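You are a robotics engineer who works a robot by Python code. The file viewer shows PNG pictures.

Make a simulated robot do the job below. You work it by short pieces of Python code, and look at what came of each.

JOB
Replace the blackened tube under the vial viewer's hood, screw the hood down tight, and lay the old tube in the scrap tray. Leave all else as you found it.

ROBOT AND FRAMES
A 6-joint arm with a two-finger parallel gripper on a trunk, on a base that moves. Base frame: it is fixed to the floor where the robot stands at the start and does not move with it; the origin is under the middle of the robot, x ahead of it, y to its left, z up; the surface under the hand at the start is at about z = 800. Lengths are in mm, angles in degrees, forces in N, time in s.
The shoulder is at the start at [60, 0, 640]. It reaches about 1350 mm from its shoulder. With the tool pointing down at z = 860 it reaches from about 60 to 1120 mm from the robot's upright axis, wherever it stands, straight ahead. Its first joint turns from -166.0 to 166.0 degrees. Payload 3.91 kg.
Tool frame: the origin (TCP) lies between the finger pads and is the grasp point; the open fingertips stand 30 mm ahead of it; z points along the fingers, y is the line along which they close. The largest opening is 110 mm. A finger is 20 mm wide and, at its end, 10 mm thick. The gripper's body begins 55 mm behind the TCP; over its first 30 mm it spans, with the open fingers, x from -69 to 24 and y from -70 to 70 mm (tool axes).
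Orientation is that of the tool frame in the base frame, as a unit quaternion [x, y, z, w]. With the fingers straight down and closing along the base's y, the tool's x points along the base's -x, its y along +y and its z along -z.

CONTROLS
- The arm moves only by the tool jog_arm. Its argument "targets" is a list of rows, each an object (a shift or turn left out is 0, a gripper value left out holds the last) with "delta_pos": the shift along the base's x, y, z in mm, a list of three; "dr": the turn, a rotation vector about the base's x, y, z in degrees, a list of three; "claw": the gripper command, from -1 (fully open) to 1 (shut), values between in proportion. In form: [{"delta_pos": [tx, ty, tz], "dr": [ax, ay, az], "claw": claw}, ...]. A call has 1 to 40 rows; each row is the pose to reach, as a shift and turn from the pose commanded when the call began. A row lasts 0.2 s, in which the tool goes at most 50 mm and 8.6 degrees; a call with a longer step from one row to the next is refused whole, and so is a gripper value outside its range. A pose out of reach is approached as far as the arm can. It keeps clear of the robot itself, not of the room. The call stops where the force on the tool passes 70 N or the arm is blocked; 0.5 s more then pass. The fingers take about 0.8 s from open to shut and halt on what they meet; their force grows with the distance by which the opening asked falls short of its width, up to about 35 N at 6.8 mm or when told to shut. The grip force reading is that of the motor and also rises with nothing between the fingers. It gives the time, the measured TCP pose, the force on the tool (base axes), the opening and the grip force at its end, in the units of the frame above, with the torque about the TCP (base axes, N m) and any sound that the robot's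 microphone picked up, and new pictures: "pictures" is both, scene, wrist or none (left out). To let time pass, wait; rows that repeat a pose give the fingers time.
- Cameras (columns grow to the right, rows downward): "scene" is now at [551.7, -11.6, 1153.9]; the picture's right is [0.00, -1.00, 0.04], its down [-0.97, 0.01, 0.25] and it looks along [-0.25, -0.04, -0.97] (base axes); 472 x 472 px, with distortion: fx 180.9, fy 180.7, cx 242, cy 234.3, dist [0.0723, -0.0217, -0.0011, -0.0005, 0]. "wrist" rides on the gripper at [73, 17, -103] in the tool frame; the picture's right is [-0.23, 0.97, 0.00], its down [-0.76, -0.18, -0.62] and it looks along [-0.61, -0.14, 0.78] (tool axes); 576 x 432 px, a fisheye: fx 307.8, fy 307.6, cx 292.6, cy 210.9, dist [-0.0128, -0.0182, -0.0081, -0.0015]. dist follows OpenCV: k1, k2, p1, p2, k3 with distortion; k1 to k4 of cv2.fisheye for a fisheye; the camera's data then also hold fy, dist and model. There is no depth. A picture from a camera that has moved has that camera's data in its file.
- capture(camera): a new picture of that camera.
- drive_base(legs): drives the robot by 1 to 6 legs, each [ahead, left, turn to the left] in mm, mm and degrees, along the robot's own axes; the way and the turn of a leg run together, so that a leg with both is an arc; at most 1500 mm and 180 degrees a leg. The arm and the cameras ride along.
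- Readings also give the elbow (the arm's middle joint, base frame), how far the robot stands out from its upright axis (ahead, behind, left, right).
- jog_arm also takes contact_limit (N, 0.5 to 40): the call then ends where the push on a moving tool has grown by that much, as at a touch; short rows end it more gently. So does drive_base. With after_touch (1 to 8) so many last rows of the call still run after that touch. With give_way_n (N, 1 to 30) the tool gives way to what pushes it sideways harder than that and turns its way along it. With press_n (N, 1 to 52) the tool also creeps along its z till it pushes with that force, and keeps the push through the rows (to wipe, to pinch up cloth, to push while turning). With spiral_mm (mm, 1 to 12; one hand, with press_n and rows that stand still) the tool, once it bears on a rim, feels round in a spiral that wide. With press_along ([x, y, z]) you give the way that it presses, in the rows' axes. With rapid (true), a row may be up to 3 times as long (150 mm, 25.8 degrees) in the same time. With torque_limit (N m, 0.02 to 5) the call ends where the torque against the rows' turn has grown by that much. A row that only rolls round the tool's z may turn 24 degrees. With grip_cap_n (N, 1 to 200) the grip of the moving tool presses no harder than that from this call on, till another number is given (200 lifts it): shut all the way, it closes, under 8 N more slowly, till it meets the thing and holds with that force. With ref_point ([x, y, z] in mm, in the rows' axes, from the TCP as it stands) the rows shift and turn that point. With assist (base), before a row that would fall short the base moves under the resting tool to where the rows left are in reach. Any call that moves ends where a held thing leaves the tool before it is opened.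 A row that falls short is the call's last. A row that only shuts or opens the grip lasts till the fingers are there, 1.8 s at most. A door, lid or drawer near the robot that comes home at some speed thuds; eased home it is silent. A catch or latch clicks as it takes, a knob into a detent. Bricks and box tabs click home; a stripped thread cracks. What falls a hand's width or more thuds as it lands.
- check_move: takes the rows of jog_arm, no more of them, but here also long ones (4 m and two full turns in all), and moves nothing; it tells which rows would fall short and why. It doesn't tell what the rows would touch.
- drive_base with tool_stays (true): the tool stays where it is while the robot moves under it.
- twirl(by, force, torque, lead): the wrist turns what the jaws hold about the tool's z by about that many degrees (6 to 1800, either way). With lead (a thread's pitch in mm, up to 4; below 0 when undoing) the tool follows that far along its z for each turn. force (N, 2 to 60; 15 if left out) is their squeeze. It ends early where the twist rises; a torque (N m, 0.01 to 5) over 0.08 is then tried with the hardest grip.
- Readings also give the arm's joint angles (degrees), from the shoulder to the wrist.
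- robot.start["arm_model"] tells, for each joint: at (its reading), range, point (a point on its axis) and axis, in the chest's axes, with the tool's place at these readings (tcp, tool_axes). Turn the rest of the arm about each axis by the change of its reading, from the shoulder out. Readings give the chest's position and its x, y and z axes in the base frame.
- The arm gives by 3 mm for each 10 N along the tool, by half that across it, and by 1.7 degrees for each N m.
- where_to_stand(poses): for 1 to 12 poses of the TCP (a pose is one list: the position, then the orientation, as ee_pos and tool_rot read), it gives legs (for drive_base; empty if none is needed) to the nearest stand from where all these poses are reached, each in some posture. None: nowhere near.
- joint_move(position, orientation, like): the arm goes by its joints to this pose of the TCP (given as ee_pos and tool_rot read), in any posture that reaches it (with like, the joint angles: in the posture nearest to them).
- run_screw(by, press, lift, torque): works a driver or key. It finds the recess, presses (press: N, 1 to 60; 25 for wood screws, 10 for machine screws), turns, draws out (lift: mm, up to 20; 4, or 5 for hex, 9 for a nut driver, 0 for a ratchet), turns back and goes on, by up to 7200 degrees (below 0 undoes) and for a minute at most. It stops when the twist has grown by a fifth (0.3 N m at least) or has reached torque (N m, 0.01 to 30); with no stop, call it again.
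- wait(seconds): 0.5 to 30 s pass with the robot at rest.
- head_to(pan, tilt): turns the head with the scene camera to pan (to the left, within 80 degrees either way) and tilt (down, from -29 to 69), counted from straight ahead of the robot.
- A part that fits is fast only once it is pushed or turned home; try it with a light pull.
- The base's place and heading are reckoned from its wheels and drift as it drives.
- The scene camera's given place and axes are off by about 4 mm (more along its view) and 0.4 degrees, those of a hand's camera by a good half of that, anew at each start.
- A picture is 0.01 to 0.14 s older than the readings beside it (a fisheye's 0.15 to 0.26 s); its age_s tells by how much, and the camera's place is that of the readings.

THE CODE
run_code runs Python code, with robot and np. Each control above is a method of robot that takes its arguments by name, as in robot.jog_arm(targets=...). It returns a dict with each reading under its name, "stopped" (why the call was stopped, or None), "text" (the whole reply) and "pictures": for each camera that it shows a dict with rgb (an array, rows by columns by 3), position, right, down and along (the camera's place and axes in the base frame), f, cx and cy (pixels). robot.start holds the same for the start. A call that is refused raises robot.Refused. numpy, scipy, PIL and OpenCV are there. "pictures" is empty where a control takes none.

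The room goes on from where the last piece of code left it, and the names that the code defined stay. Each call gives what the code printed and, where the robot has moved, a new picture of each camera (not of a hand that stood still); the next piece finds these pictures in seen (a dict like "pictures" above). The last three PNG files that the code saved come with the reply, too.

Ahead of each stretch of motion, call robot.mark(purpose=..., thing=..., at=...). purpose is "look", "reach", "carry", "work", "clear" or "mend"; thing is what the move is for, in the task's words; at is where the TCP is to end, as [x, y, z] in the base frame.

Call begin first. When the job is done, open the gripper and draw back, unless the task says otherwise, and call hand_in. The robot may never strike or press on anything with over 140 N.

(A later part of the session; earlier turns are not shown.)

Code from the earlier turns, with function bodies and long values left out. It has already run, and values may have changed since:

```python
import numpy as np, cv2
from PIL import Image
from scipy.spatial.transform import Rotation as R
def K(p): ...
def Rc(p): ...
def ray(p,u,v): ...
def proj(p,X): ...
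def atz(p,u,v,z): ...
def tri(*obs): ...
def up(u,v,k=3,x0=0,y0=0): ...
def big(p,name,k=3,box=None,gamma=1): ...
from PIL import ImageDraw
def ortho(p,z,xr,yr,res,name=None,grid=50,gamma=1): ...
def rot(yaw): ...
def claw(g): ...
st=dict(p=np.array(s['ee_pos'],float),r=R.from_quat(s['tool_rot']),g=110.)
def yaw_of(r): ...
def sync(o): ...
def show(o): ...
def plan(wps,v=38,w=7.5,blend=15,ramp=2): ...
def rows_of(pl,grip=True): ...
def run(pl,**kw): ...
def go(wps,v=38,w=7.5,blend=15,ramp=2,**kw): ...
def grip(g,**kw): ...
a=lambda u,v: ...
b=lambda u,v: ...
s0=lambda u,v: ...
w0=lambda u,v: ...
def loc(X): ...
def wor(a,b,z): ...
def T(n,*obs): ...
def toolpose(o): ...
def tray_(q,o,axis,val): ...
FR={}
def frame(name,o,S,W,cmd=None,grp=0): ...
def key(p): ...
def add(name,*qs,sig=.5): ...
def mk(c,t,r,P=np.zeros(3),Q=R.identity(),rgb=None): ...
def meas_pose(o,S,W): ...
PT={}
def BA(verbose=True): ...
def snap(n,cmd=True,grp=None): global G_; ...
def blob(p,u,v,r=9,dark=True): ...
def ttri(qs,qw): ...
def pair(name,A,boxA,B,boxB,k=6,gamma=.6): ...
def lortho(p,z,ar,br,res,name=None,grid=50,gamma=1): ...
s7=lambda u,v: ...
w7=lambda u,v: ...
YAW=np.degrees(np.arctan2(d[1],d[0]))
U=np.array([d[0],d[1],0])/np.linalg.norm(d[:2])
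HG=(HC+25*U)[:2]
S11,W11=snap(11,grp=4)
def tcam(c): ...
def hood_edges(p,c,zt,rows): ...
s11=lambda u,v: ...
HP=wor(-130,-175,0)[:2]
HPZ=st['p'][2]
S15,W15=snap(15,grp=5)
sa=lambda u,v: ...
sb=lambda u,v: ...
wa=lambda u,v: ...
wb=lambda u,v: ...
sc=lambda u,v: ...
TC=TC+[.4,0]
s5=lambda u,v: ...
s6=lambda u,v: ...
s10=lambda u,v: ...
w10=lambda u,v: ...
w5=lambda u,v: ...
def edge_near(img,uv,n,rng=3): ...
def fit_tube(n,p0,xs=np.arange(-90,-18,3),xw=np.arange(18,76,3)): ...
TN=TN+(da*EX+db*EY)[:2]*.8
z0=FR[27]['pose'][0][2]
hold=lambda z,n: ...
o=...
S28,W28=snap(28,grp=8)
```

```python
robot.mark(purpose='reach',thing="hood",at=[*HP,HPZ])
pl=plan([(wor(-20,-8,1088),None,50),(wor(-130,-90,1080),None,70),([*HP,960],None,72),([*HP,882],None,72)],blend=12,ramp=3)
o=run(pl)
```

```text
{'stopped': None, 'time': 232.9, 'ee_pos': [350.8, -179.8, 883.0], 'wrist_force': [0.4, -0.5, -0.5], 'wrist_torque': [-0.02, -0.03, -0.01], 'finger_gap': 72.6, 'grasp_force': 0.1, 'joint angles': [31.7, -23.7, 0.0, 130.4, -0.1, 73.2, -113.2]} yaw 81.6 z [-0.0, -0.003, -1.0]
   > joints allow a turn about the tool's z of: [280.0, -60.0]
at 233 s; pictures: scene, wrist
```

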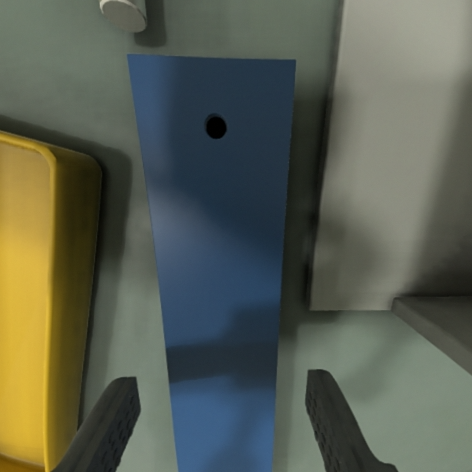

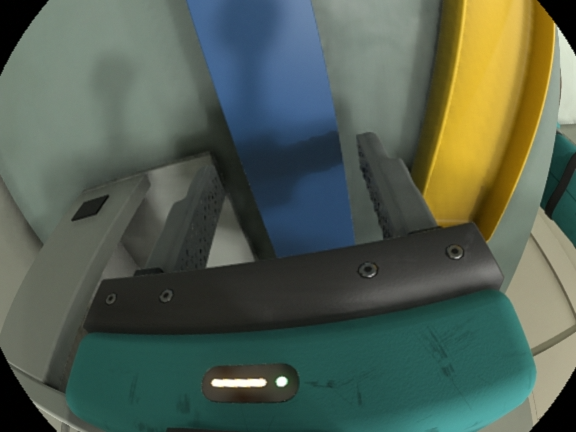

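```python
S29,W29=snap(29)
zt=FR[29]['pose'][0][2]-840.3
c1,c2=atz(tcam('S'),127.5,54.5,zt),atz(tcam('S'),296,59.5,zt); h=atz(tcam('S'),215.7,126.5,zt); print(c1,c2,h)
d=st['r'].apply([np.clip(h[0]+108.9,-2,2),np.clip(h[1],-2,2),0]); print(d)
HP2=HP+d[:2]
o=go([([*HP2,HPZ],None,68)],v=16)
o=grip(0)
```

```text
frame 29 read [ 351.04 -179.98  882.04] cmd [ 350.89 -179.39  882.  ] yaw 81.6
[-128.29   28.98   41.74] [-128.33  -26.48   41.74] [-108.58    1.47   41.74]
[-1.5 -0.1  0. ]
{'stopped': None, 'time': 234.4, 'ee_pos': [350.0, -180.0, 844.7], 'wrist_force': [0.7, 0.7, -0.1], 'wrist_torque': [0.02, -0.01, -0.02], 'finger_gap': 69.9, 'grasp_force': 0.1, 'joint angles': [31.7, -22.9, 0.0, 133.9, -0.1, 68.9, -113.2]} yaw 81.6 z [-0.0, -0.003, -1.0]
   > joints allow a turn about the tool's z of: [280.0, -60.0]
{'stopped': None, 'time': 235.5, 'ee_pos': [350.5, -179.7, 844.9], 'wrist_force': [-1.4, 0.7, 0.4], 'wrist_torque': [-0.18, 0.01, -0.06], 'finger_gap': 55.6, 'grasp_force': 35.1, 'joint angles': [31.6, -22.8, 0.0, 133.8, -0.2, 68.9, -113.1]} yaw 81.7 z [-0.003, -0.003, -1.0]
   > mean force: [-0.17, 0.14, 0.02]
   > joints allow a turn about the tool's z of: [280.0, -60.0]
at 235 s; pictures: scene, wrist
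```

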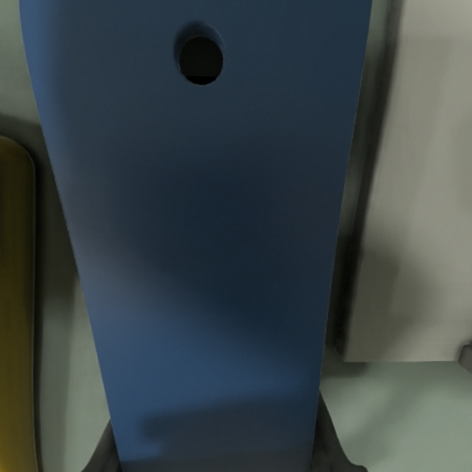

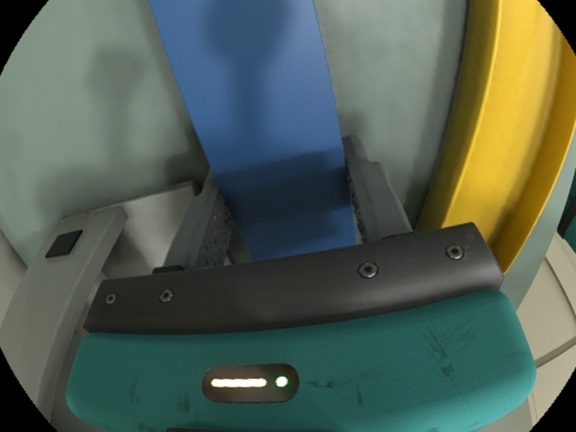

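```python
S30,W30=snap(30)
HB=HG+[.3,0]+.3*U[:2]
robot.mark(purpose='carry',thing="hood, back onto its studs",at=[*HB,1036])
o=go([([*HP2,1030],None,None),(wor(-130,-70,1116),None,None),([*HB,1122],None,None),([*HB,1098],None,None)],v=34,blend=10,ramp=3)
```

```text
frame 30 read [ 350.26 -179.15  844.77] cmd [ 349.39 -179.49  844.84] yaw 81.6
{'stopped': None, 'time': 239.5, 'ee_pos': [513.1, -1.3, 1099.0], 'wrist_force': [-0.1, -0.4, -0.9], 'wrist_torque': [0.03, 0.01, 0.0], 'finger_gap': 55.6, 'grasp_force': 35.5, 'joint angles': [0.1, -13.5, 0.0, 100.2, -0.1, 93.3, -81.7]} yaw 81.7 z [-0.003, -0.003, -1.0]
   > joints allow a turn about the tool's z of: [250.0, -90.0]
at 240 s; pictures: scene, wrist
```

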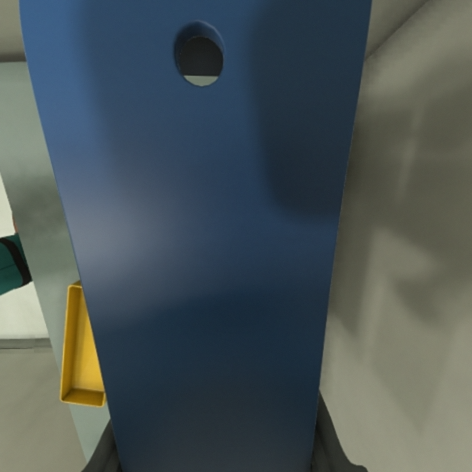

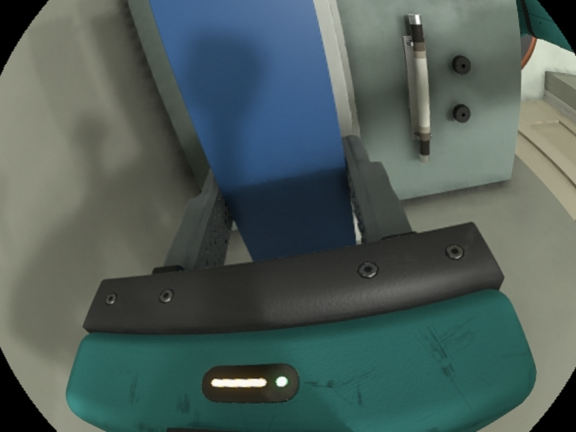

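```python
S31,W31=snap(31)
HB=HB+[-.4,0]
o=go([([*HB,1050],rot(YAW-.1),None)],v=5,ramp=1,contact_limit=4)
```

```text
frame 31 read [ 512.22   -1.54 1098.33] cmd [ 510.56   -1.01 1098.  ] yaw 81.6
{'stopped': None, 'time': 242.1, 'ee_pos': [510.8, -1.1, 1050.1], 'wrist_force': [-0.4, -0.1, -0.7], 'wrist_torque': [-0.03, 0.0, 0.01], 'finger_gap': 55.6, 'grasp_force': 34.2, 'joint angles': [0.1, -14.1, 0.0, 105.7, -0.1, 88.4, -81.7]} yaw 81.6 z [-0.003, -0.003, -1.0]
   > joints allow a turn about the tool's z of: [250.0, -90.0]
at 242 s; pictures: scene, wrist
```

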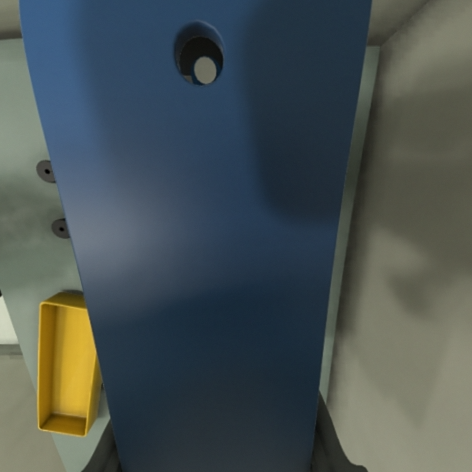

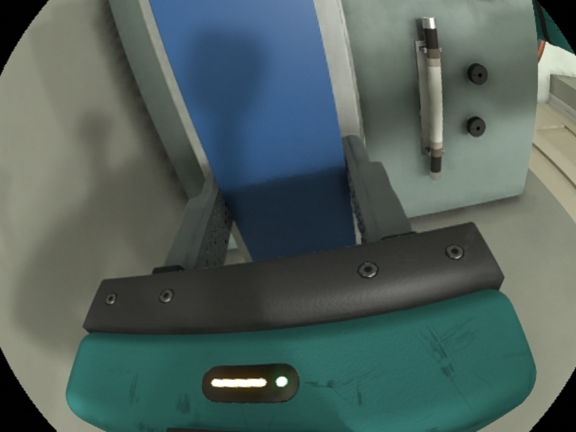

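```python
S32,W32=snap(32)
hl=(atz(tcam('S'),196.5,20.5,4.5)+atz(tcam('S'),201.5,85.5,4.5))/2; sd=atz(tcam('S'),205,69.5,9.3); print(hl,sd)
d=st['r'].apply([*np.clip((sd-hl)[:2],-1,1),0]); HB=HB+d[:2]*.7; print(d)
o=go([([*HB,1047.5],None,None),([*HB,1032],None,None)],v=2.5,ramp=1,blend=0,contact_limit=5)
```

```text
frame 32 read [ 510.41   -1.54 1049.96] cmd [ 510.16   -1.01 1050.  ] yaw 81.6
[-108.44    0.39    4.5 ] [-108.81    0.14    9.3 ]
[0.3  0.33 0.  ]
{'stopped': "stopped in row 9: the force on the tool changed by as much as was asked; the commanded pose now lies on the row's line, as far along as the tool got", 'time': 244.7, 'ee_pos': [511.8, -0.0, 1034.6], 'wrist_force': [-0.8, 0.3, 2.4], 'wrist_torque': [-0.48, 0.01, -0.18], 'finger_gap': 55.6, 'grasp_force': 34.7, 'joint angles': [0.0, -14.2, 0.0, 107.4, -0.1, 86.8, -81.5]} yaw 81.5 z [-0.0, -0.003, -1.0]
   > joints allow a turn about the tool's z of: [250.0, -90.0]
   > stopped in row 9: the force on the tool changed by as much as was asked; the commanded pose now lies on the row's line, as far along as the tool got
at 245 s; pictures: scene, wrist
```

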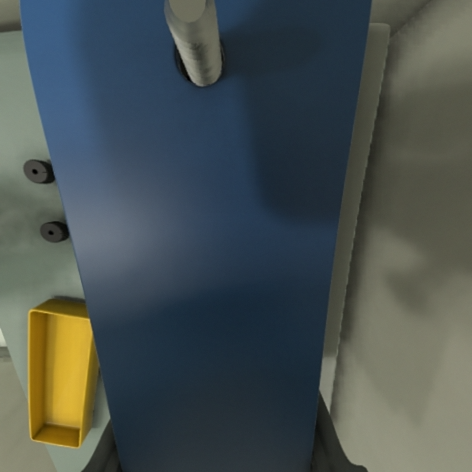

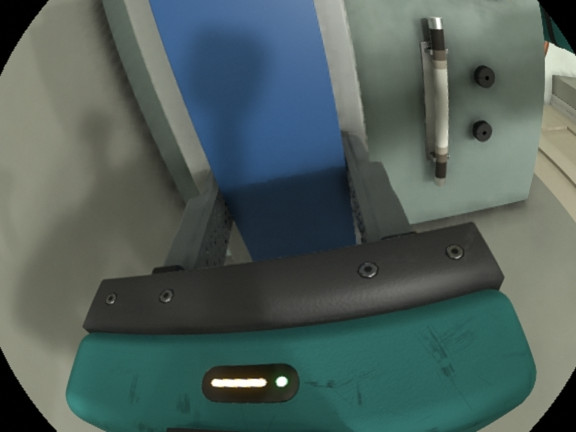

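```python
S33,W33=snap(33,cmd=False); st['p']=np.array([*HB,FR[33]['pose'][0][2]-.5]); st['r']=rot(YAW-.1)
robot.mark(purpose='clear',thing="hood",at=[*HB,1085])
grip(68)
o=go([([*HB,1078],None,None),(wor(-45,30,1095),None,62)],v=25,blend=8)
```

```text
frame 33 read [ 510.81    0.2  1034.37] cmd [ 511.8   -0.  1034.6] yaw 81.5
{'stopped': None, 'time': 245.2, 'ee_pos': [510.9, -1.4, 1035.2], 'wrist_force': [0.1, -0.2, -1.3], 'wrist_torque': [-0.02, 0.0, 0.01], 'finger_gap': 67.8, 'grasp_force': 0.1, 'joint angles': [0.1, -14.1, 0.0, 107.3, -0.1, 86.8, -81.6]} yaw 81.5 z [-0.003, -0.003, -1.0]
   > mean force: [-0.6, -0.19, -0.13]
   > joints allow a turn about the tool's z of: [250.0, -90.0]
{'stopped': None, 'time': 246.9, 'ee_pos': [465.3, 10.4, 1097.7], 'wrist_force': [0.7, 0.4, 0.3], 'wrist_torque': [0.03, -0.01, -0.01], 'finger_gap': 61.8, 'grasp_force': 0.0, 'joint angles': [-1.5, -17.8, 0.0, 103.9, -0.1, 94.0, -80.1]} yaw 81.6 z [-0.0, -0.003, -1.0]
   > joints allow a turn about the tool's z of: [250.0, -90.0]
at 247 s; pictures: scene, wrist
```

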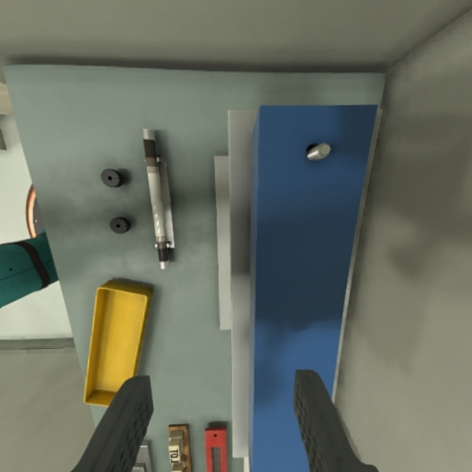

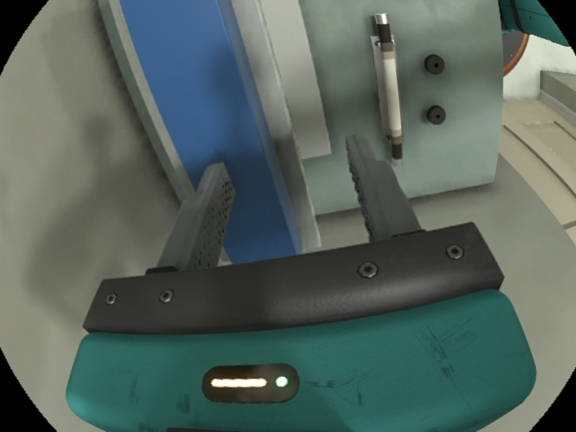

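```python
S34,W34=snap(34,grp=9)
print('hood corners predicted',proj(FR[34]['s'],[PT['hNL'],PT['hFL']]))
PLn=np.array([292.7,136.5]); PRn=np.array([280.8,62.4])
robot.mark(purpose='reach',thing="left thumb nut",at=[*PLn,835])
o=go([(wor(-200,115,1050),None,46),([*PLn,930],rot(81.4),42),([*PLn,860],None,42)],blend=14,ramp=3)
S35,W35=snap(35)
def nut_in_tool(S,W,guess):
    us=proj(tcam('S'),guess)[0]; uw=proj(tcam('W'),guess)[0]; r=(12,10) if guess[2]<25 else (10,9)
    q1=blob(S,*us,r[0]+3); q1=blob(S,*q1[1:],r[0]); q2=blob(W,*uw,r[1]+3); q2=blob(W,*q2[1:],r[1])
    X,e=ttri(q1,q2); print('nut in tool',X,e,np.round(q1[1:],1),np.round(q2[1:],1)); return X
X=nut_in_tool(S35,W35,[0,0,41])
```

```text
frame 34 read [ 465.82   10.25 1096.47] cmd [ 465.59   10.59 1095.  ] yaw 81.6
hood corners predicted [[261.97 106.64]
 [378.34 106.27]]
{'stopped': None, 'time': 250.1, 'ee_pos': [293.6, 135.7, 861.4], 'wrist_force': [0.1, 0.1, 0.4], 'wrist_torque': [-0.01, -0.01, 0.0], 'finger_gap': 41.2, 'grasp_force': 0.0, 'joint angles': [-30.5, -31.4, 0.0, 137.0, -0.3, 74.6, -50.9]} yaw 81.4 z [-0.002, -0.007, -1.0]
   > joints allow a turn about the tool's z of: [220.0, -120.0]
frame 35 read [ 408.56   51.95 1017.71] cmd [292.7 136.5 860. ] yaw 81.5
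nut in tool [ 0.2 -1.7 41.1] [2.0, 2.0] [225.5 363.8] [279.7 155.6]
at 250 s; pictures: scene, wrist
```

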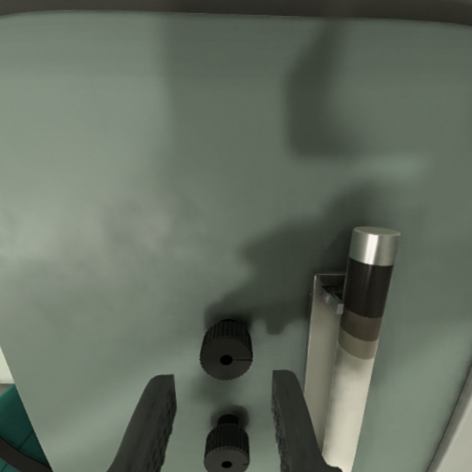

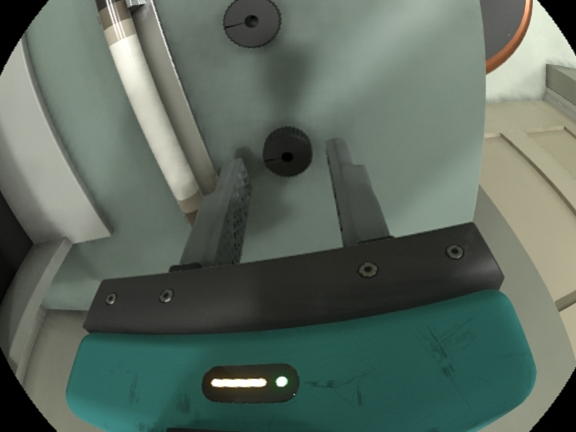

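```python
S35,W35=snap(35)
X=nut_in_tool(S35,W35,[0,0,41]); d=st['r'].apply(X); print(d)
if np.hypot(*X[:2])<4:
    PLn=PLn+d[:2]; z=st['p'][2]-X[2]+15.3
    o=go([([*PLn,z],None,40)],v=12); o=grip(0,grip_cap_n=25)
```

```text
frame 35 read [292.99 136.   861.06] cmd [292.7 136.5 860. ] yaw 81.5
nut in tool [-1.7  0.  42.1] [0.2, 0.2] [225.8 359.5] [287.  156.7]
[  0.25   1.68 -42.1 ]
{'stopped': None, 'time': 251.5, 'ee_pos': [293.9, 138.7, 835.4], 'wrist_force': [0.0, 0.1, 0.4], 'wrist_torque': [0.01, -0.01, 0.01], 'finger_gap': 41.2, 'grasp_force': 0.1, 'joint angles': [-30.8, -30.5, 0.0, 139.4, -0.3, 71.3, -50.6]} yaw 81.4 z [-0.002, -0.007, -1.0]
   > joints allow a turn about the tool's z of: [220.0, -120.0]
{'stopped': None, 'time': 252.5, 'ee_pos': [293.8, 139.1, 835.7], 'wrist_force': [0.2, -1.1, 1.3], 'wrist_torque': [0.0, -0.03, -0.01], 'finger_gap': 26.8, 'grasp_force': 22.1, 'joint angles': [-30.8, -30.5, 0.0, 139.4, -0.2, 71.4, -50.6]} yaw 81.4 z [-0.003, -0.008, -1.0]
   > mean force: [-0.05, 0.1, 0.92]
   > joints allow a turn about the tool's z of: [220.0, -120.0]
at 253 s; pictures: scene, wrist
```

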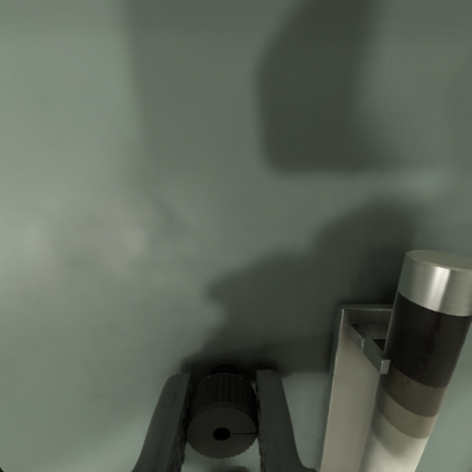

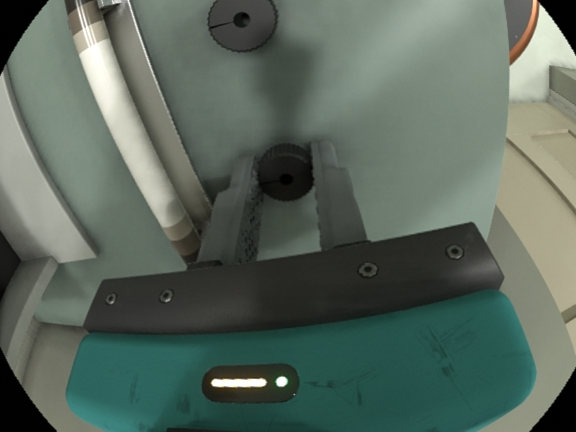

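```python
S36,W36=snap(36)
XN=nut_in_tool(S36,W36,[0,0,15.5])
NLs=np.array([526.3,106.6]); r1=rot(158); tgt=NLs-r1.apply([XN[0],XN[1],0])[:2]-[.3,0]
robot.mark(purpose='carry',thing="left thumb nut, onto its stud",at=[*NLs,1071])
o=go([([*PLn,900],None,None),(wor(-170,131,1108),rot(125),None),([*tgt,1110],rot(156),None),([*tgt,1083],r1,None)],blend=12,ramp=3)
```

```text
frame 36 read [293.33 138.34 835.05] cmd [292.95 138.18 833.2 ] yaw 81.5
nut in tool [ 0.8  0.3 15.4] [0.1, 0.1] [221.3 433.6] [285.7 179. ]
{'stopped': None, 'time': 256.2, 'ee_pos': [526.3, 106.8, 1084.3], 'wrist_force': [0.0, 0.0, -0.4], 'wrist_torque': [-0.02, 0.0, 0.0], 'finger_gap': 26.8, 'grasp_force': 22.1, 'joint angles': [-13.1, -11.2, 0.0, 99.7, -0.2, 91.4, -145.0]} yaw 158.1 z [-0.0, -0.002, -1.0]
   > joints allow a turn about the tool's z of: [310.0, -20.0]
at 256 s; pictures: scene, wrist
```

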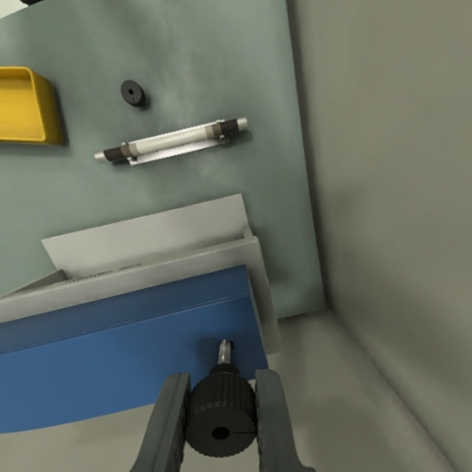

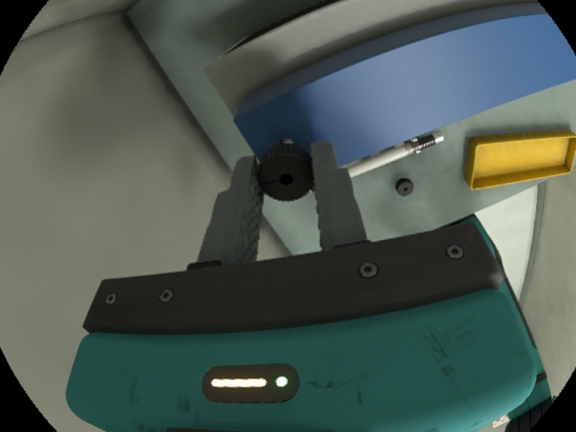

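```python
S37,W37=snap(37)
XN=nut_in_tool(S37,W37,[0,0,15.5])
def overlay(n,XN,name,k=16):
    z0=FR[n]['pose'][0][2]; ims=[]
    for c,bx in(('S',(200,328,250,388)),('W',(262,122,312,182))):
        im=Image.fromarray((255*(FR[n][c]['rgb']/255.)**.6).astype(np.uint8)).crop(bx); im=im.resize((im.width*k,im.height*k),Image.LANCZOS); d=ImageDraw.Draw(im)
        for z,r,col in((z0-1031,3,'red'),(z0-1038,3,'yellow'),(z0-1041,2,'lime'),(XN[2]+20,7,'cyan')):
            t=np.linspace(0,2*np.pi,40); uv=proj(tcam(c),np.c_[XN[0]+r*np.cos(t),XN[1]+r*np.sin(t),np.full(40,z)])
            for u,v in (uv-bx[:2]+.5)*k: d.ellipse([u-1.5,v-1.5,u+1.5,v+1.5],fill=col)
        ims.append(im)
    im=Image.new('RGB',(ims[0].width*2,ims[0].height)); im.paste(ims[0],(0,0)); im.paste(ims[1],(ims[0].width,0)); im.save(name)
overlay(37,XN,'a.png')
```

```text
frame 37 read [ 526.05  107.76 1083.73] cmd [ 525.37  107.18 1083.  ] yaw 158.1
nut in tool [ 0.8  0.5 15.6] [0.4, 0.4] [220.3 432.8] [285.6 178.9]
at 256 s; pictures: a.png
```

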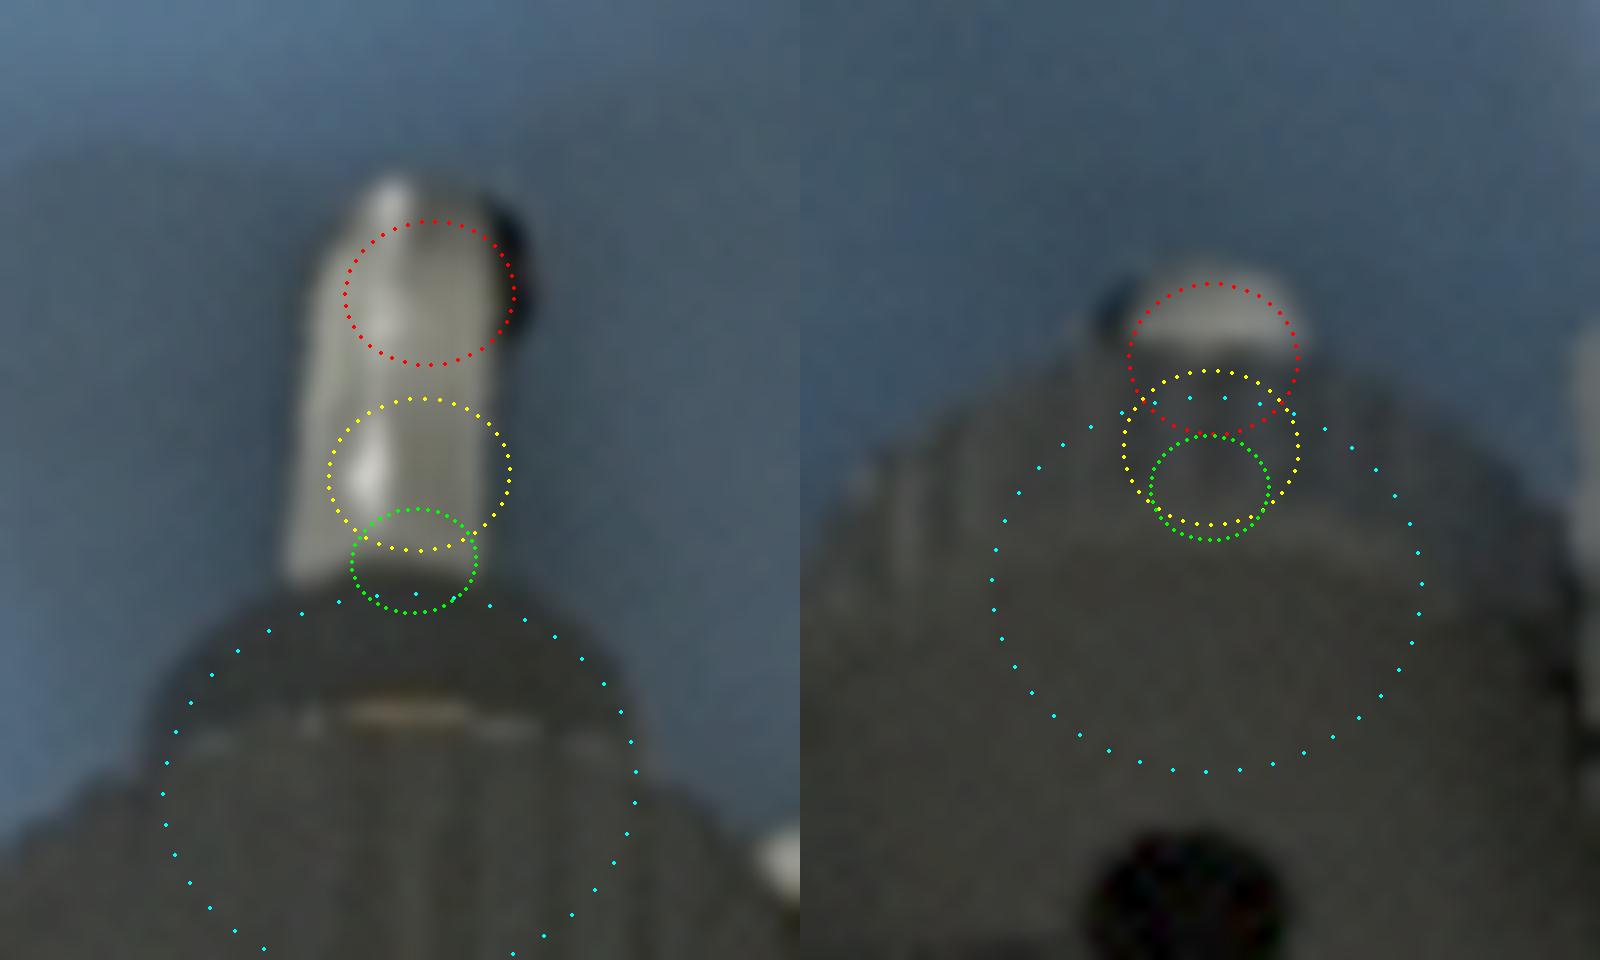

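```python
tgt=st['p'][:2]+st['r'].apply([0,.4,0])[:2]
o=go([([*tgt,1080],None,None),([*tgt,1067],None,None)],v=2,ramp=1,blend=0,contact_limit=3.5)
```

```text
{'stopped': "stopped in row 10: the force on the tool changed by as much as was asked; the commanded pose now lies on the row's line, as far along as the tool got", 'time': 258.7, 'ee_pos': [525.4, 107.5, 1070.4], 'wrist_force': [-0.1, 1.3, 0.1], 'wrist_torque': [0.01, -0.04, 0.01], 'finger_gap': 26.8, 'grasp_force': 21.9, 'joint angles': [-13.0, -11.4, 0.0, 101.2, -0.1, 90.0, -145.1]} yaw 158.1 z [-0.0, -0.002, -1.0]
   > joints allow a turn about the tool's z of: [310.0, -20.0]
   > stopped in row 10: the force on the tool changed by as much as was asked; the commanded pose now lies on the row's line, as far along as the tool got
at 259 s; pictures: scene, wrist
```

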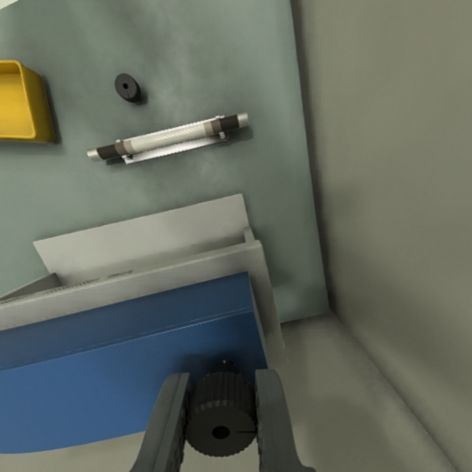

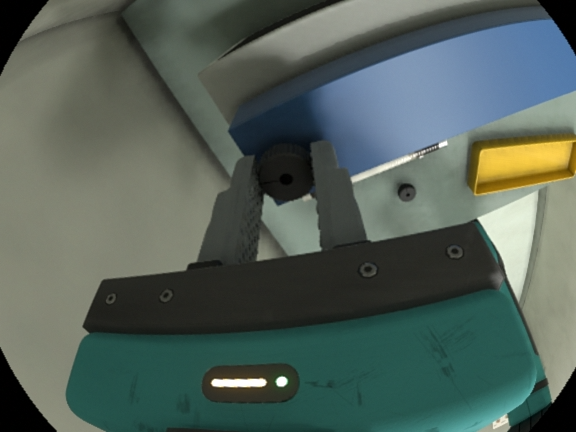

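```python
S38,W38=snap(38,cmd=False)
st['p']=np.array([*tgt,FR[38]['pose'][0][2]]); st['r']=r1
robot.mark(purpose='work',thing="screw the left thumb nut down",at=[*NLs,1066])
def first_turn(XN,total=290):
    ang=np.cumsum([8,14]+[20.5]*12+[14,8]); ang*=total/ang[-1]
    rp=st['r'].apply([XN[0],XN[1],0])
    o=robot.jog_arm(targets=[{'dr':[0,0,-float(a_)]} for a_ in ang],ref_point=rp.tolist(),press_n=3,torque_limit=.25); st['o']=o; show(o); return o
o=first_turn(XN)
```

```text
frame 38 read [ 525.88  107.29 1070.49] cmd [ 525.4  107.5 1070.4] yaw 158.1
{'stopped': None, 'time': 263.1, 'ee_pos': [525.3, 107.0, 1070.3], 'wrist_force': [3.3, 3.8, -0.7], 'wrist_torque': [-0.12, -0.2, 0.01], 'finger_gap': 26.8, 'grasp_force': 21.9, 'joint angles': [-12.8, -11.5, 0.0, 101.4, 0.1, 89.7, 144.6]} yaw -131.8 z [0.003, 0.003, -1.0]
   > joints allow a turn about the tool's z of: [20.0, -310.0]
at 263 s; pictures: scene, wrist
```

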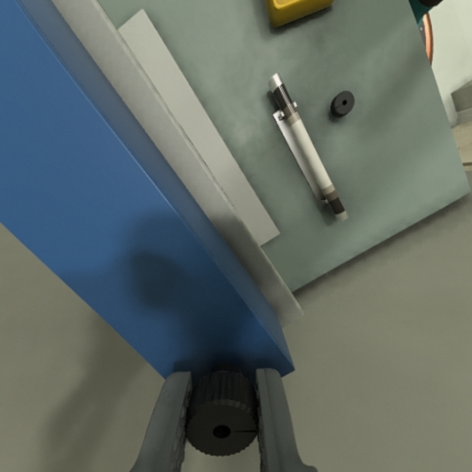

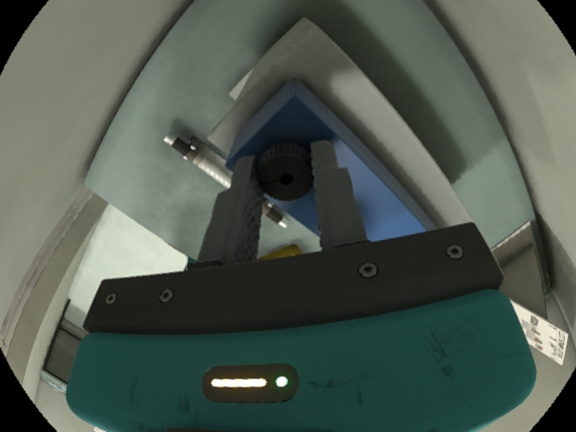

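```python
S39,W39=snap(39,cmd=False); XN=nut_in_tool(S39,W39,[0,0,15.5])
def wind_back(XN,total=290):
    o=st['o']; F=np.array(o['wrist_force']); Q=R.from_quat(o['tool_rot'])
    d=Q.apply([XN[0],XN[1]-.3,0])+np.r_[F[:2]*.15,0]; d[2]=0; print('shift',d)
    grip(38,grip_cap_n=200)
    ang=np.cumsum([8,14]+[20.5]*12+[14,8]); ang*=total/ang[-1]
    o=robot.jog_arm(targets=[{'delta_pos':d.tolist(),'dr':[0,0,float(a_)]} for a_ in ang],pictures='both'); st['o']=o; show(o); return o
o=wind_back(XN)
X=nut_in_tool(o['pictures']['scene'],o['pictures']['wrist'],[0,0,15.5])
if np.hypot(*X[:2])<1.2 and 14<X[2]<17.5:
    o=robot.twirl(by=1500,force=15,torque=.6,lead=1); st['o']=o; show(o)
```

```text
frame 39 read [ 526.05  106.73 1069.88] cmd [ 525.22  106.81 1070.49] yaw -131.8
nut in tool [ 0.6  0.3 16. ] [0.2, 0.2] [221.3 431.2] [285.6 178.9]
shift [0.9  1.02 0.  ]
{'stopped': None, 'time': 264.5, 'ee_pos': [526.5, 105.7, 1069.3], 'wrist_force': [-0.5, -0.4, 0.1], 'wrist_torque': [-0.02, 0.01, 0.0], 'finger_gap': 37.9, 'grasp_force': 0.0, 'joint angles': [-12.8, -11.3, 0.0, 101.3, 0.1, 89.8, 144.7]} yaw -131.9 z [0.002, 0.001, -1.0]
   > mean force: [-0.65, 0.99, -0.01]
   > joints allow a turn about the tool's z of: [20.0, -310.0]
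{'stopped': None, 'time': 268.3, 'ee_pos': [527.2, 108.0, 1069.6], 'wrist_force': [0.1, 0.4, -0.4], 'wrist_torque': [-0.03, 0.0, 0.02], 'finger_gap': 37.9, 'grasp_force': 0.1, 'joint angles': [-12.9, -11.4, 0.0, 101.5, 0.1, 89.4, -145.2]} yaw 158.1 z [0.007, 0.005, -1.0]
   > joints allow a turn about the tool's z of: [310.0, -20.0]
nut in tool [ 0.2  0.7 14.9] [0.5, 0.5] [219.1 434.2] [285.9 180.8]
{'stopped': 'it turns too hard, or the strokes slip, at about 0.53 N m', 'time': 321.1, 'ee_pos': [526.7, 106.4, 1063.8], 'wrist_force': [0.1, 0.6, 0.0], 'wrist_torque': [0.0, 0.01, 0.03], 'finger_gap': 42.2, 'grasp_force': 0.0, 'joint angles': [-13.2, -11.3, 0.0, 101.9, -0.7, 89.5, 114.5]} yaw -101.4 z [-0.001, -0.011, -1.0]
   > mean force: [0.35, 0.89, -0.11]
   > fingers rolled: 1150.0
   > strokes: 9
   > stopped: it turns too hard, or the strokes slip, at about 0.53 N m
at 321 s; pictures: scene, wrist
```

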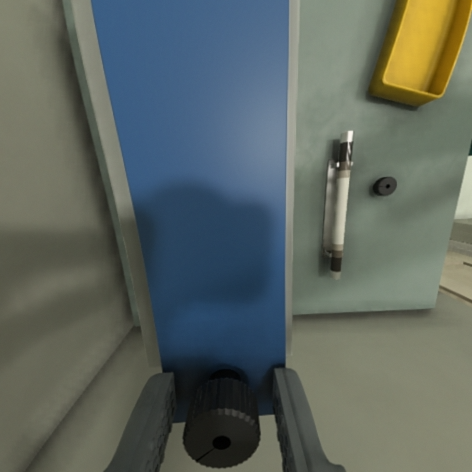

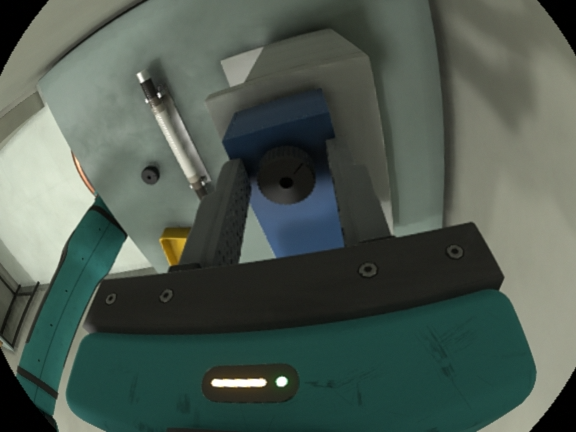

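```python
S40,W40=snap(40,cmd=False); X=nut_in_tool(S40,W40,[0,0,13])
pair('a.png',S40,(150,330,300,472),W40,(210,70,350,230))
for z in (32,33,34): hood_edges(S40,'S',z,range(100,360,8))
hood_edges(S11,'S',43.3,range(160,420,8)); print(FR[11]['pose'][0],FR[40]['pose'][0])
```

```text
frame 40 read [ 526.85  106.64 1064.07] cmd [ 525.22  106.81 1070.49] yaw -101.4
nut in tool [ 0.7  0.3 13. ] [0.0, 0.0] [221.1 442.4] [285.9 182. ]
S edge y0 26.86 ang -2.44 rms 0.04
S edge y0 -27.58 ang -2.87 rms 0.05
  centre y -0.36 width 54.4 ang -2.66
S edge y0 27.40 ang -2.44 rms 0.04
S edge y0 -27.85 ang -2.87 rms 0.05
  centre y -0.23 width 55.3 ang -2.66
S edge y0 27.95 ang -2.44 rms 0.04
S edge y0 -28.12 ang -2.87 rms 0.05
  centre y -0.09 width 56.1 ang -2.66
S edge y0 27.84 ang 0.05 rms 0.07
S edge y0 -27.49 ang 0.52 rms 0.15
  centre y 0.18 width 55.3 ang 0.28
[ 510.26   -0.97 1074.06] [ 526.85  106.64 1064.07]
at 321 s; pictures: a.png
```

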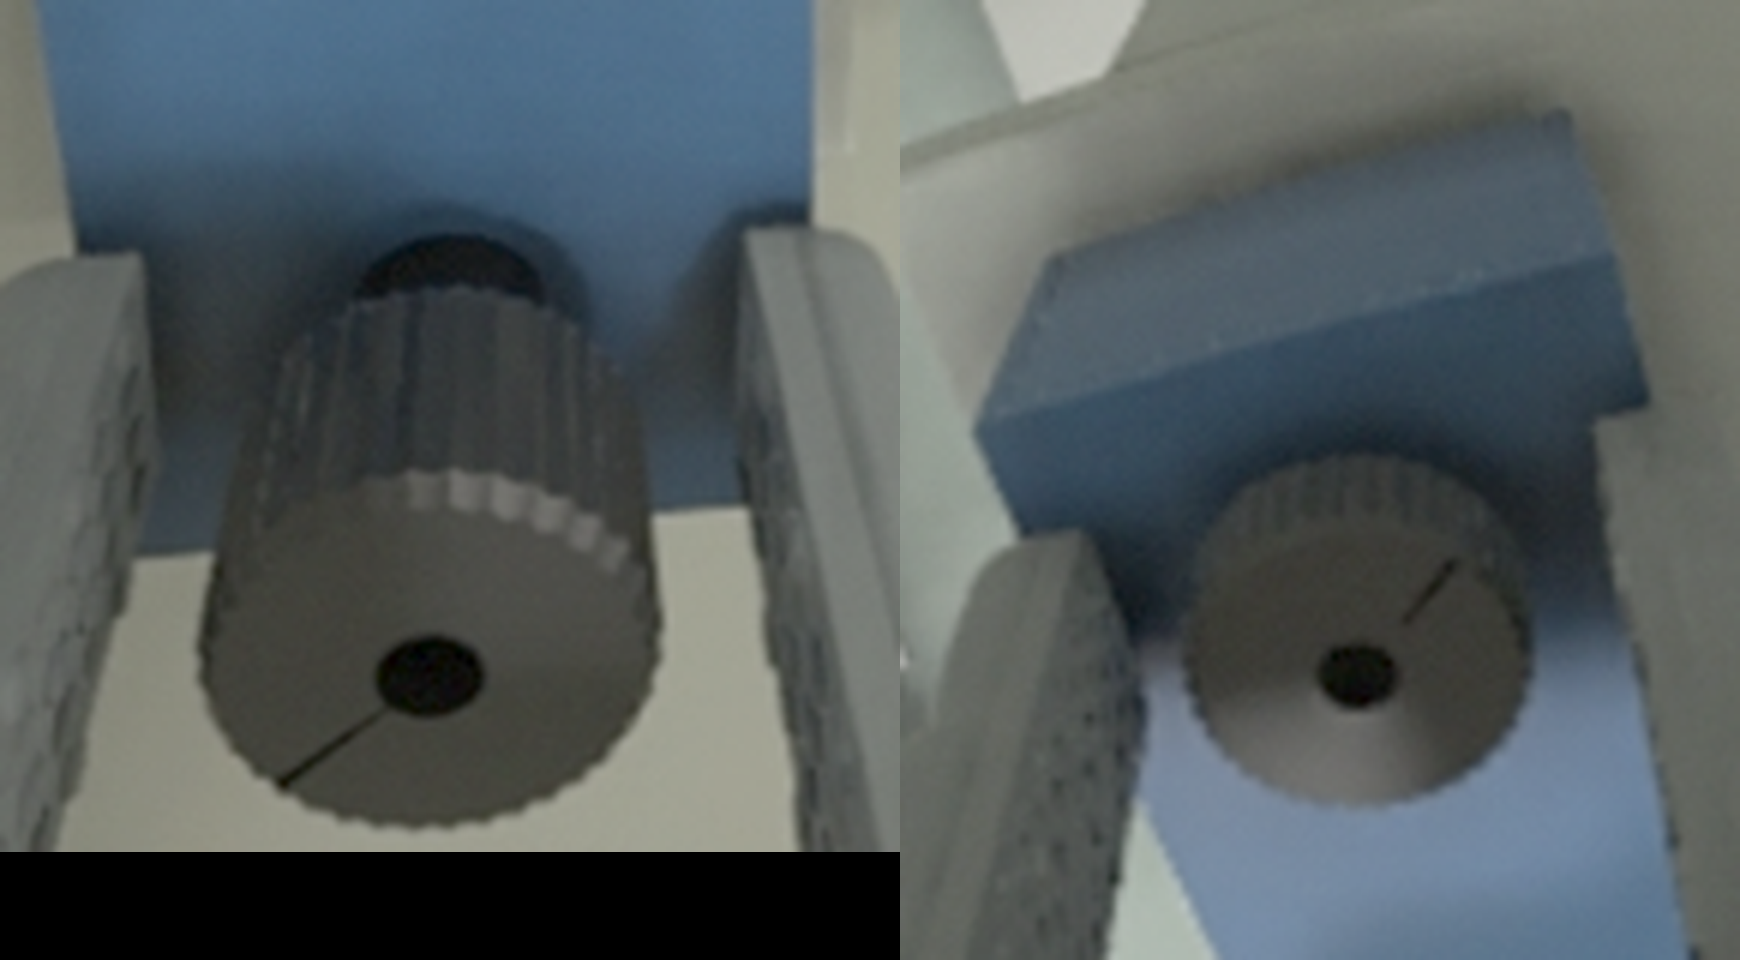

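```python
st['p']=np.array([526.7,106.9,FR[40]['pose'][0][2]]); st['r']=rot(-101.5); st['g']=42
robot.mark(purpose='reach',thing="right thumb nut",at=[*PRn,835])
p0=st['p'].copy()
pl=plan([(p0+[0,0,48],None,None),(wor(-200,75,1085),rot(-25),None),([*PRn,915],rot(68),None),([*PRn,860],rot(75),None)],blend=10,ramp=3)
print([(loc(p).round(0).tolist(),round(yaw_of(r))) for p,r,_ in pl[:6]])
o=run(pl)
```

```text
[([1.0, 134.0, 1073.0], -102), ([1.0, 134.0, 1092.0], -102), ([-4.0, 133.0, 1110.0], -100), ([-22.0, 128.0, 1109.0], -93), ([-41.0, 122.0, 1106.0], -85), ([-60.0, 116.0, 1104.0], -78)]
{'stopped': None, 'time': 328.0, 'ee_pos': [281.8, 62.5, 860.6], 'wrist_force': [0.1, -0.1, 0.5], 'wrist_torque': [-0.02, -0.04, -0.01], 'finger_gap': 42.2, 'grasp_force': 0.0, 'joint angles': [-15.4, -36.4, 0.0, 139.5, 0.5, 76.9, -60.2]} yaw 75.4 z [-0.0, 0.01, -1.0]
   > joints allow a turn about the tool's z of: [230.0, -110.0]
at 328 s; pictures: scene, wrist
```

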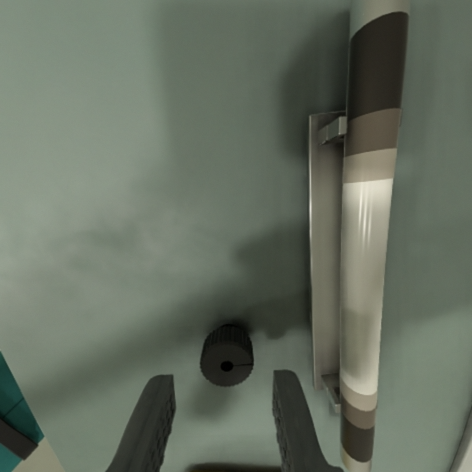

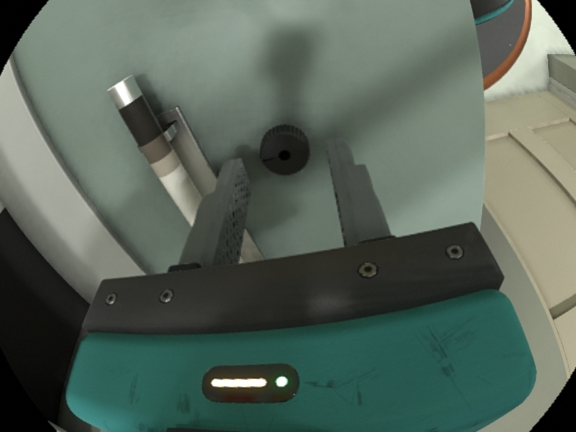

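```python
S41,W41=snap(41,grp=10); st['r']=FR[41]['pose'][1]
X=nut_in_tool(S41,W41,[0,0,41]); d=st['r'].apply(X); print(d,st['r'].apply([0,0,1000]))
if np.hypot(*X[:2])<4:
    PRn=PRn+d[:2]; z=st['p'][2]-X[2]+15.5
    o=go([([*PRn,z],rot(75.4),None)],v=12); o=grip(0,grip_cap_n=25,pictures='both')
    XN=nut_in_tool(o['pictures']['scene'],o['pictures']['wrist'],[0,0,15.5])
```

```text
frame 41 read [280.74  62.32 860.11] cmd [280.8  62.4 860. ] yaw 75.4
nut in tool [ 0.5 -0.7 40.6] [0.5, 0.5] [226.5 365.7] [284.2 154.9]
[  0.48  -0.29 -40.61] [  -1.81    9.17 -999.96]
{'stopped': None, 'time': 329.4, 'ee_pos': [281.7, 61.7, 834.5], 'wrist_force': [0.1, -0.1, 0.1], 'wrist_torque': [-0.02, 0.01, 0.0], 'finger_gap': 42.2, 'grasp_force': 0.0, 'joint angles': [-15.1, -35.7, 0.0, 141.9, 0.5, 73.8, -60.5]} yaw 75.4 z [-0.0, 0.01, -1.0]
   > joints allow a turn about the tool's z of: [230.0, -110.0]
{'stopped': None, 'time': 330.1, 'ee_pos': [281.8, 61.4, 834.8], 'wrist_force': [0.0, 0.3, 1.9], 'wrist_torque': [0.03, -0.01, -0.03], 'finger_gap': 27.1, 'grasp_force': 19.4, 'joint angles': [-15.3, -35.6, 0.0, 141.8, 0.2, 74.0, -60.2]} yaw 75.5 z [-0.001, 0.002, -1.0]
   > mean force: [-0.1, -0.04, -0.09]
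   > joints allow a turn about the tool's z of: [230.0, -110.0]
nut in tool [-0.8  0.3 15.7] [0.1, 0.1] [221.4 429.6] [286.5 181.6]
at 330 s; pictures: scene, wrist
```

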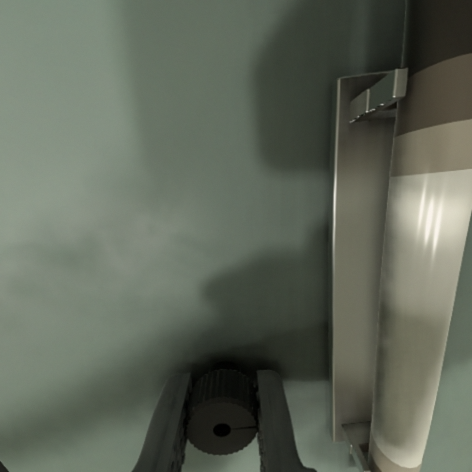

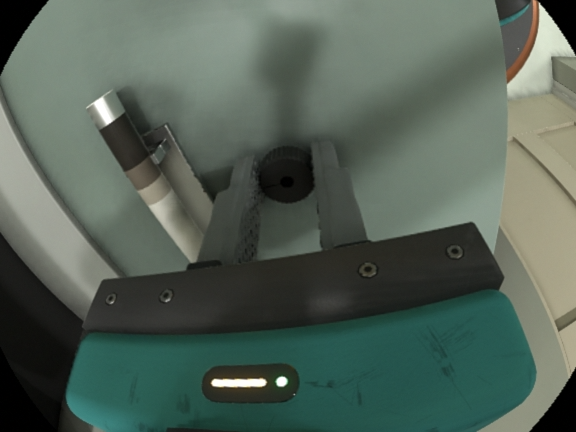

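```python
S42,W42=snap(42)
NRs=np.array([486.8,-159.6]); r1=rot(124); tgt=NRs-r1.apply([XN[0],XN[1],0])[:2]
robot.mark(purpose='carry',thing="right thumb nut, onto its stud",at=[*NRs,1071])
o=go([([*PRn,900],None,None),(wor(-150,-50,1108),rot(105),None),([*tgt,1110],rot(122),None),([*tgt,1084],r1,None)],blend=12,ramp=3)
```

```text
frame 42 read [281.44  61.16 834.18] cmd [281.28  62.11 834.9 ] yaw 75.4
{'stopped': None, 'time': 334.7, 'ee_pos': [488.6, -159.3, 1083.6], 'wrist_force': [-0.1, 0.1, 1.1], 'wrist_torque': [0.06, 0.0, 0.0], 'finger_gap': 27.2, 'grasp_force': 20.7, 'joint angles': [20.5, -13.2, 0.0, 101.5, -0.1, 91.8, -144.5]} yaw 124.1 z [-0.005, -0.002, -1.0]
   > joints allow a turn about the tool's z of: [310.0, -20.0]
at 335 s; pictures: scene, wrist
```

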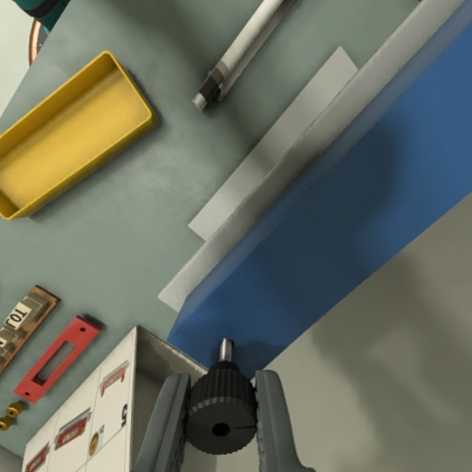

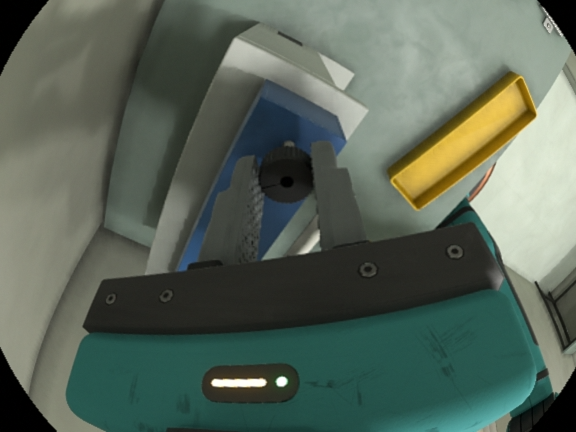

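```python
S43,W43=snap(43); XN=nut_in_tool(S43,W43,[0,0,15.5]); overlay(43,XN,'a.png')
```

```text
frame 43 read [ 487.8  -159.78 1083.41] cmd [ 487.5 -160.1 1084. ] yaw 124.0
nut in tool [-0.6  0.5 15.8] [0.2, 0.2] [220.5 429.3] [286.6 181.1]
at 335 s; pictures: a.png
```

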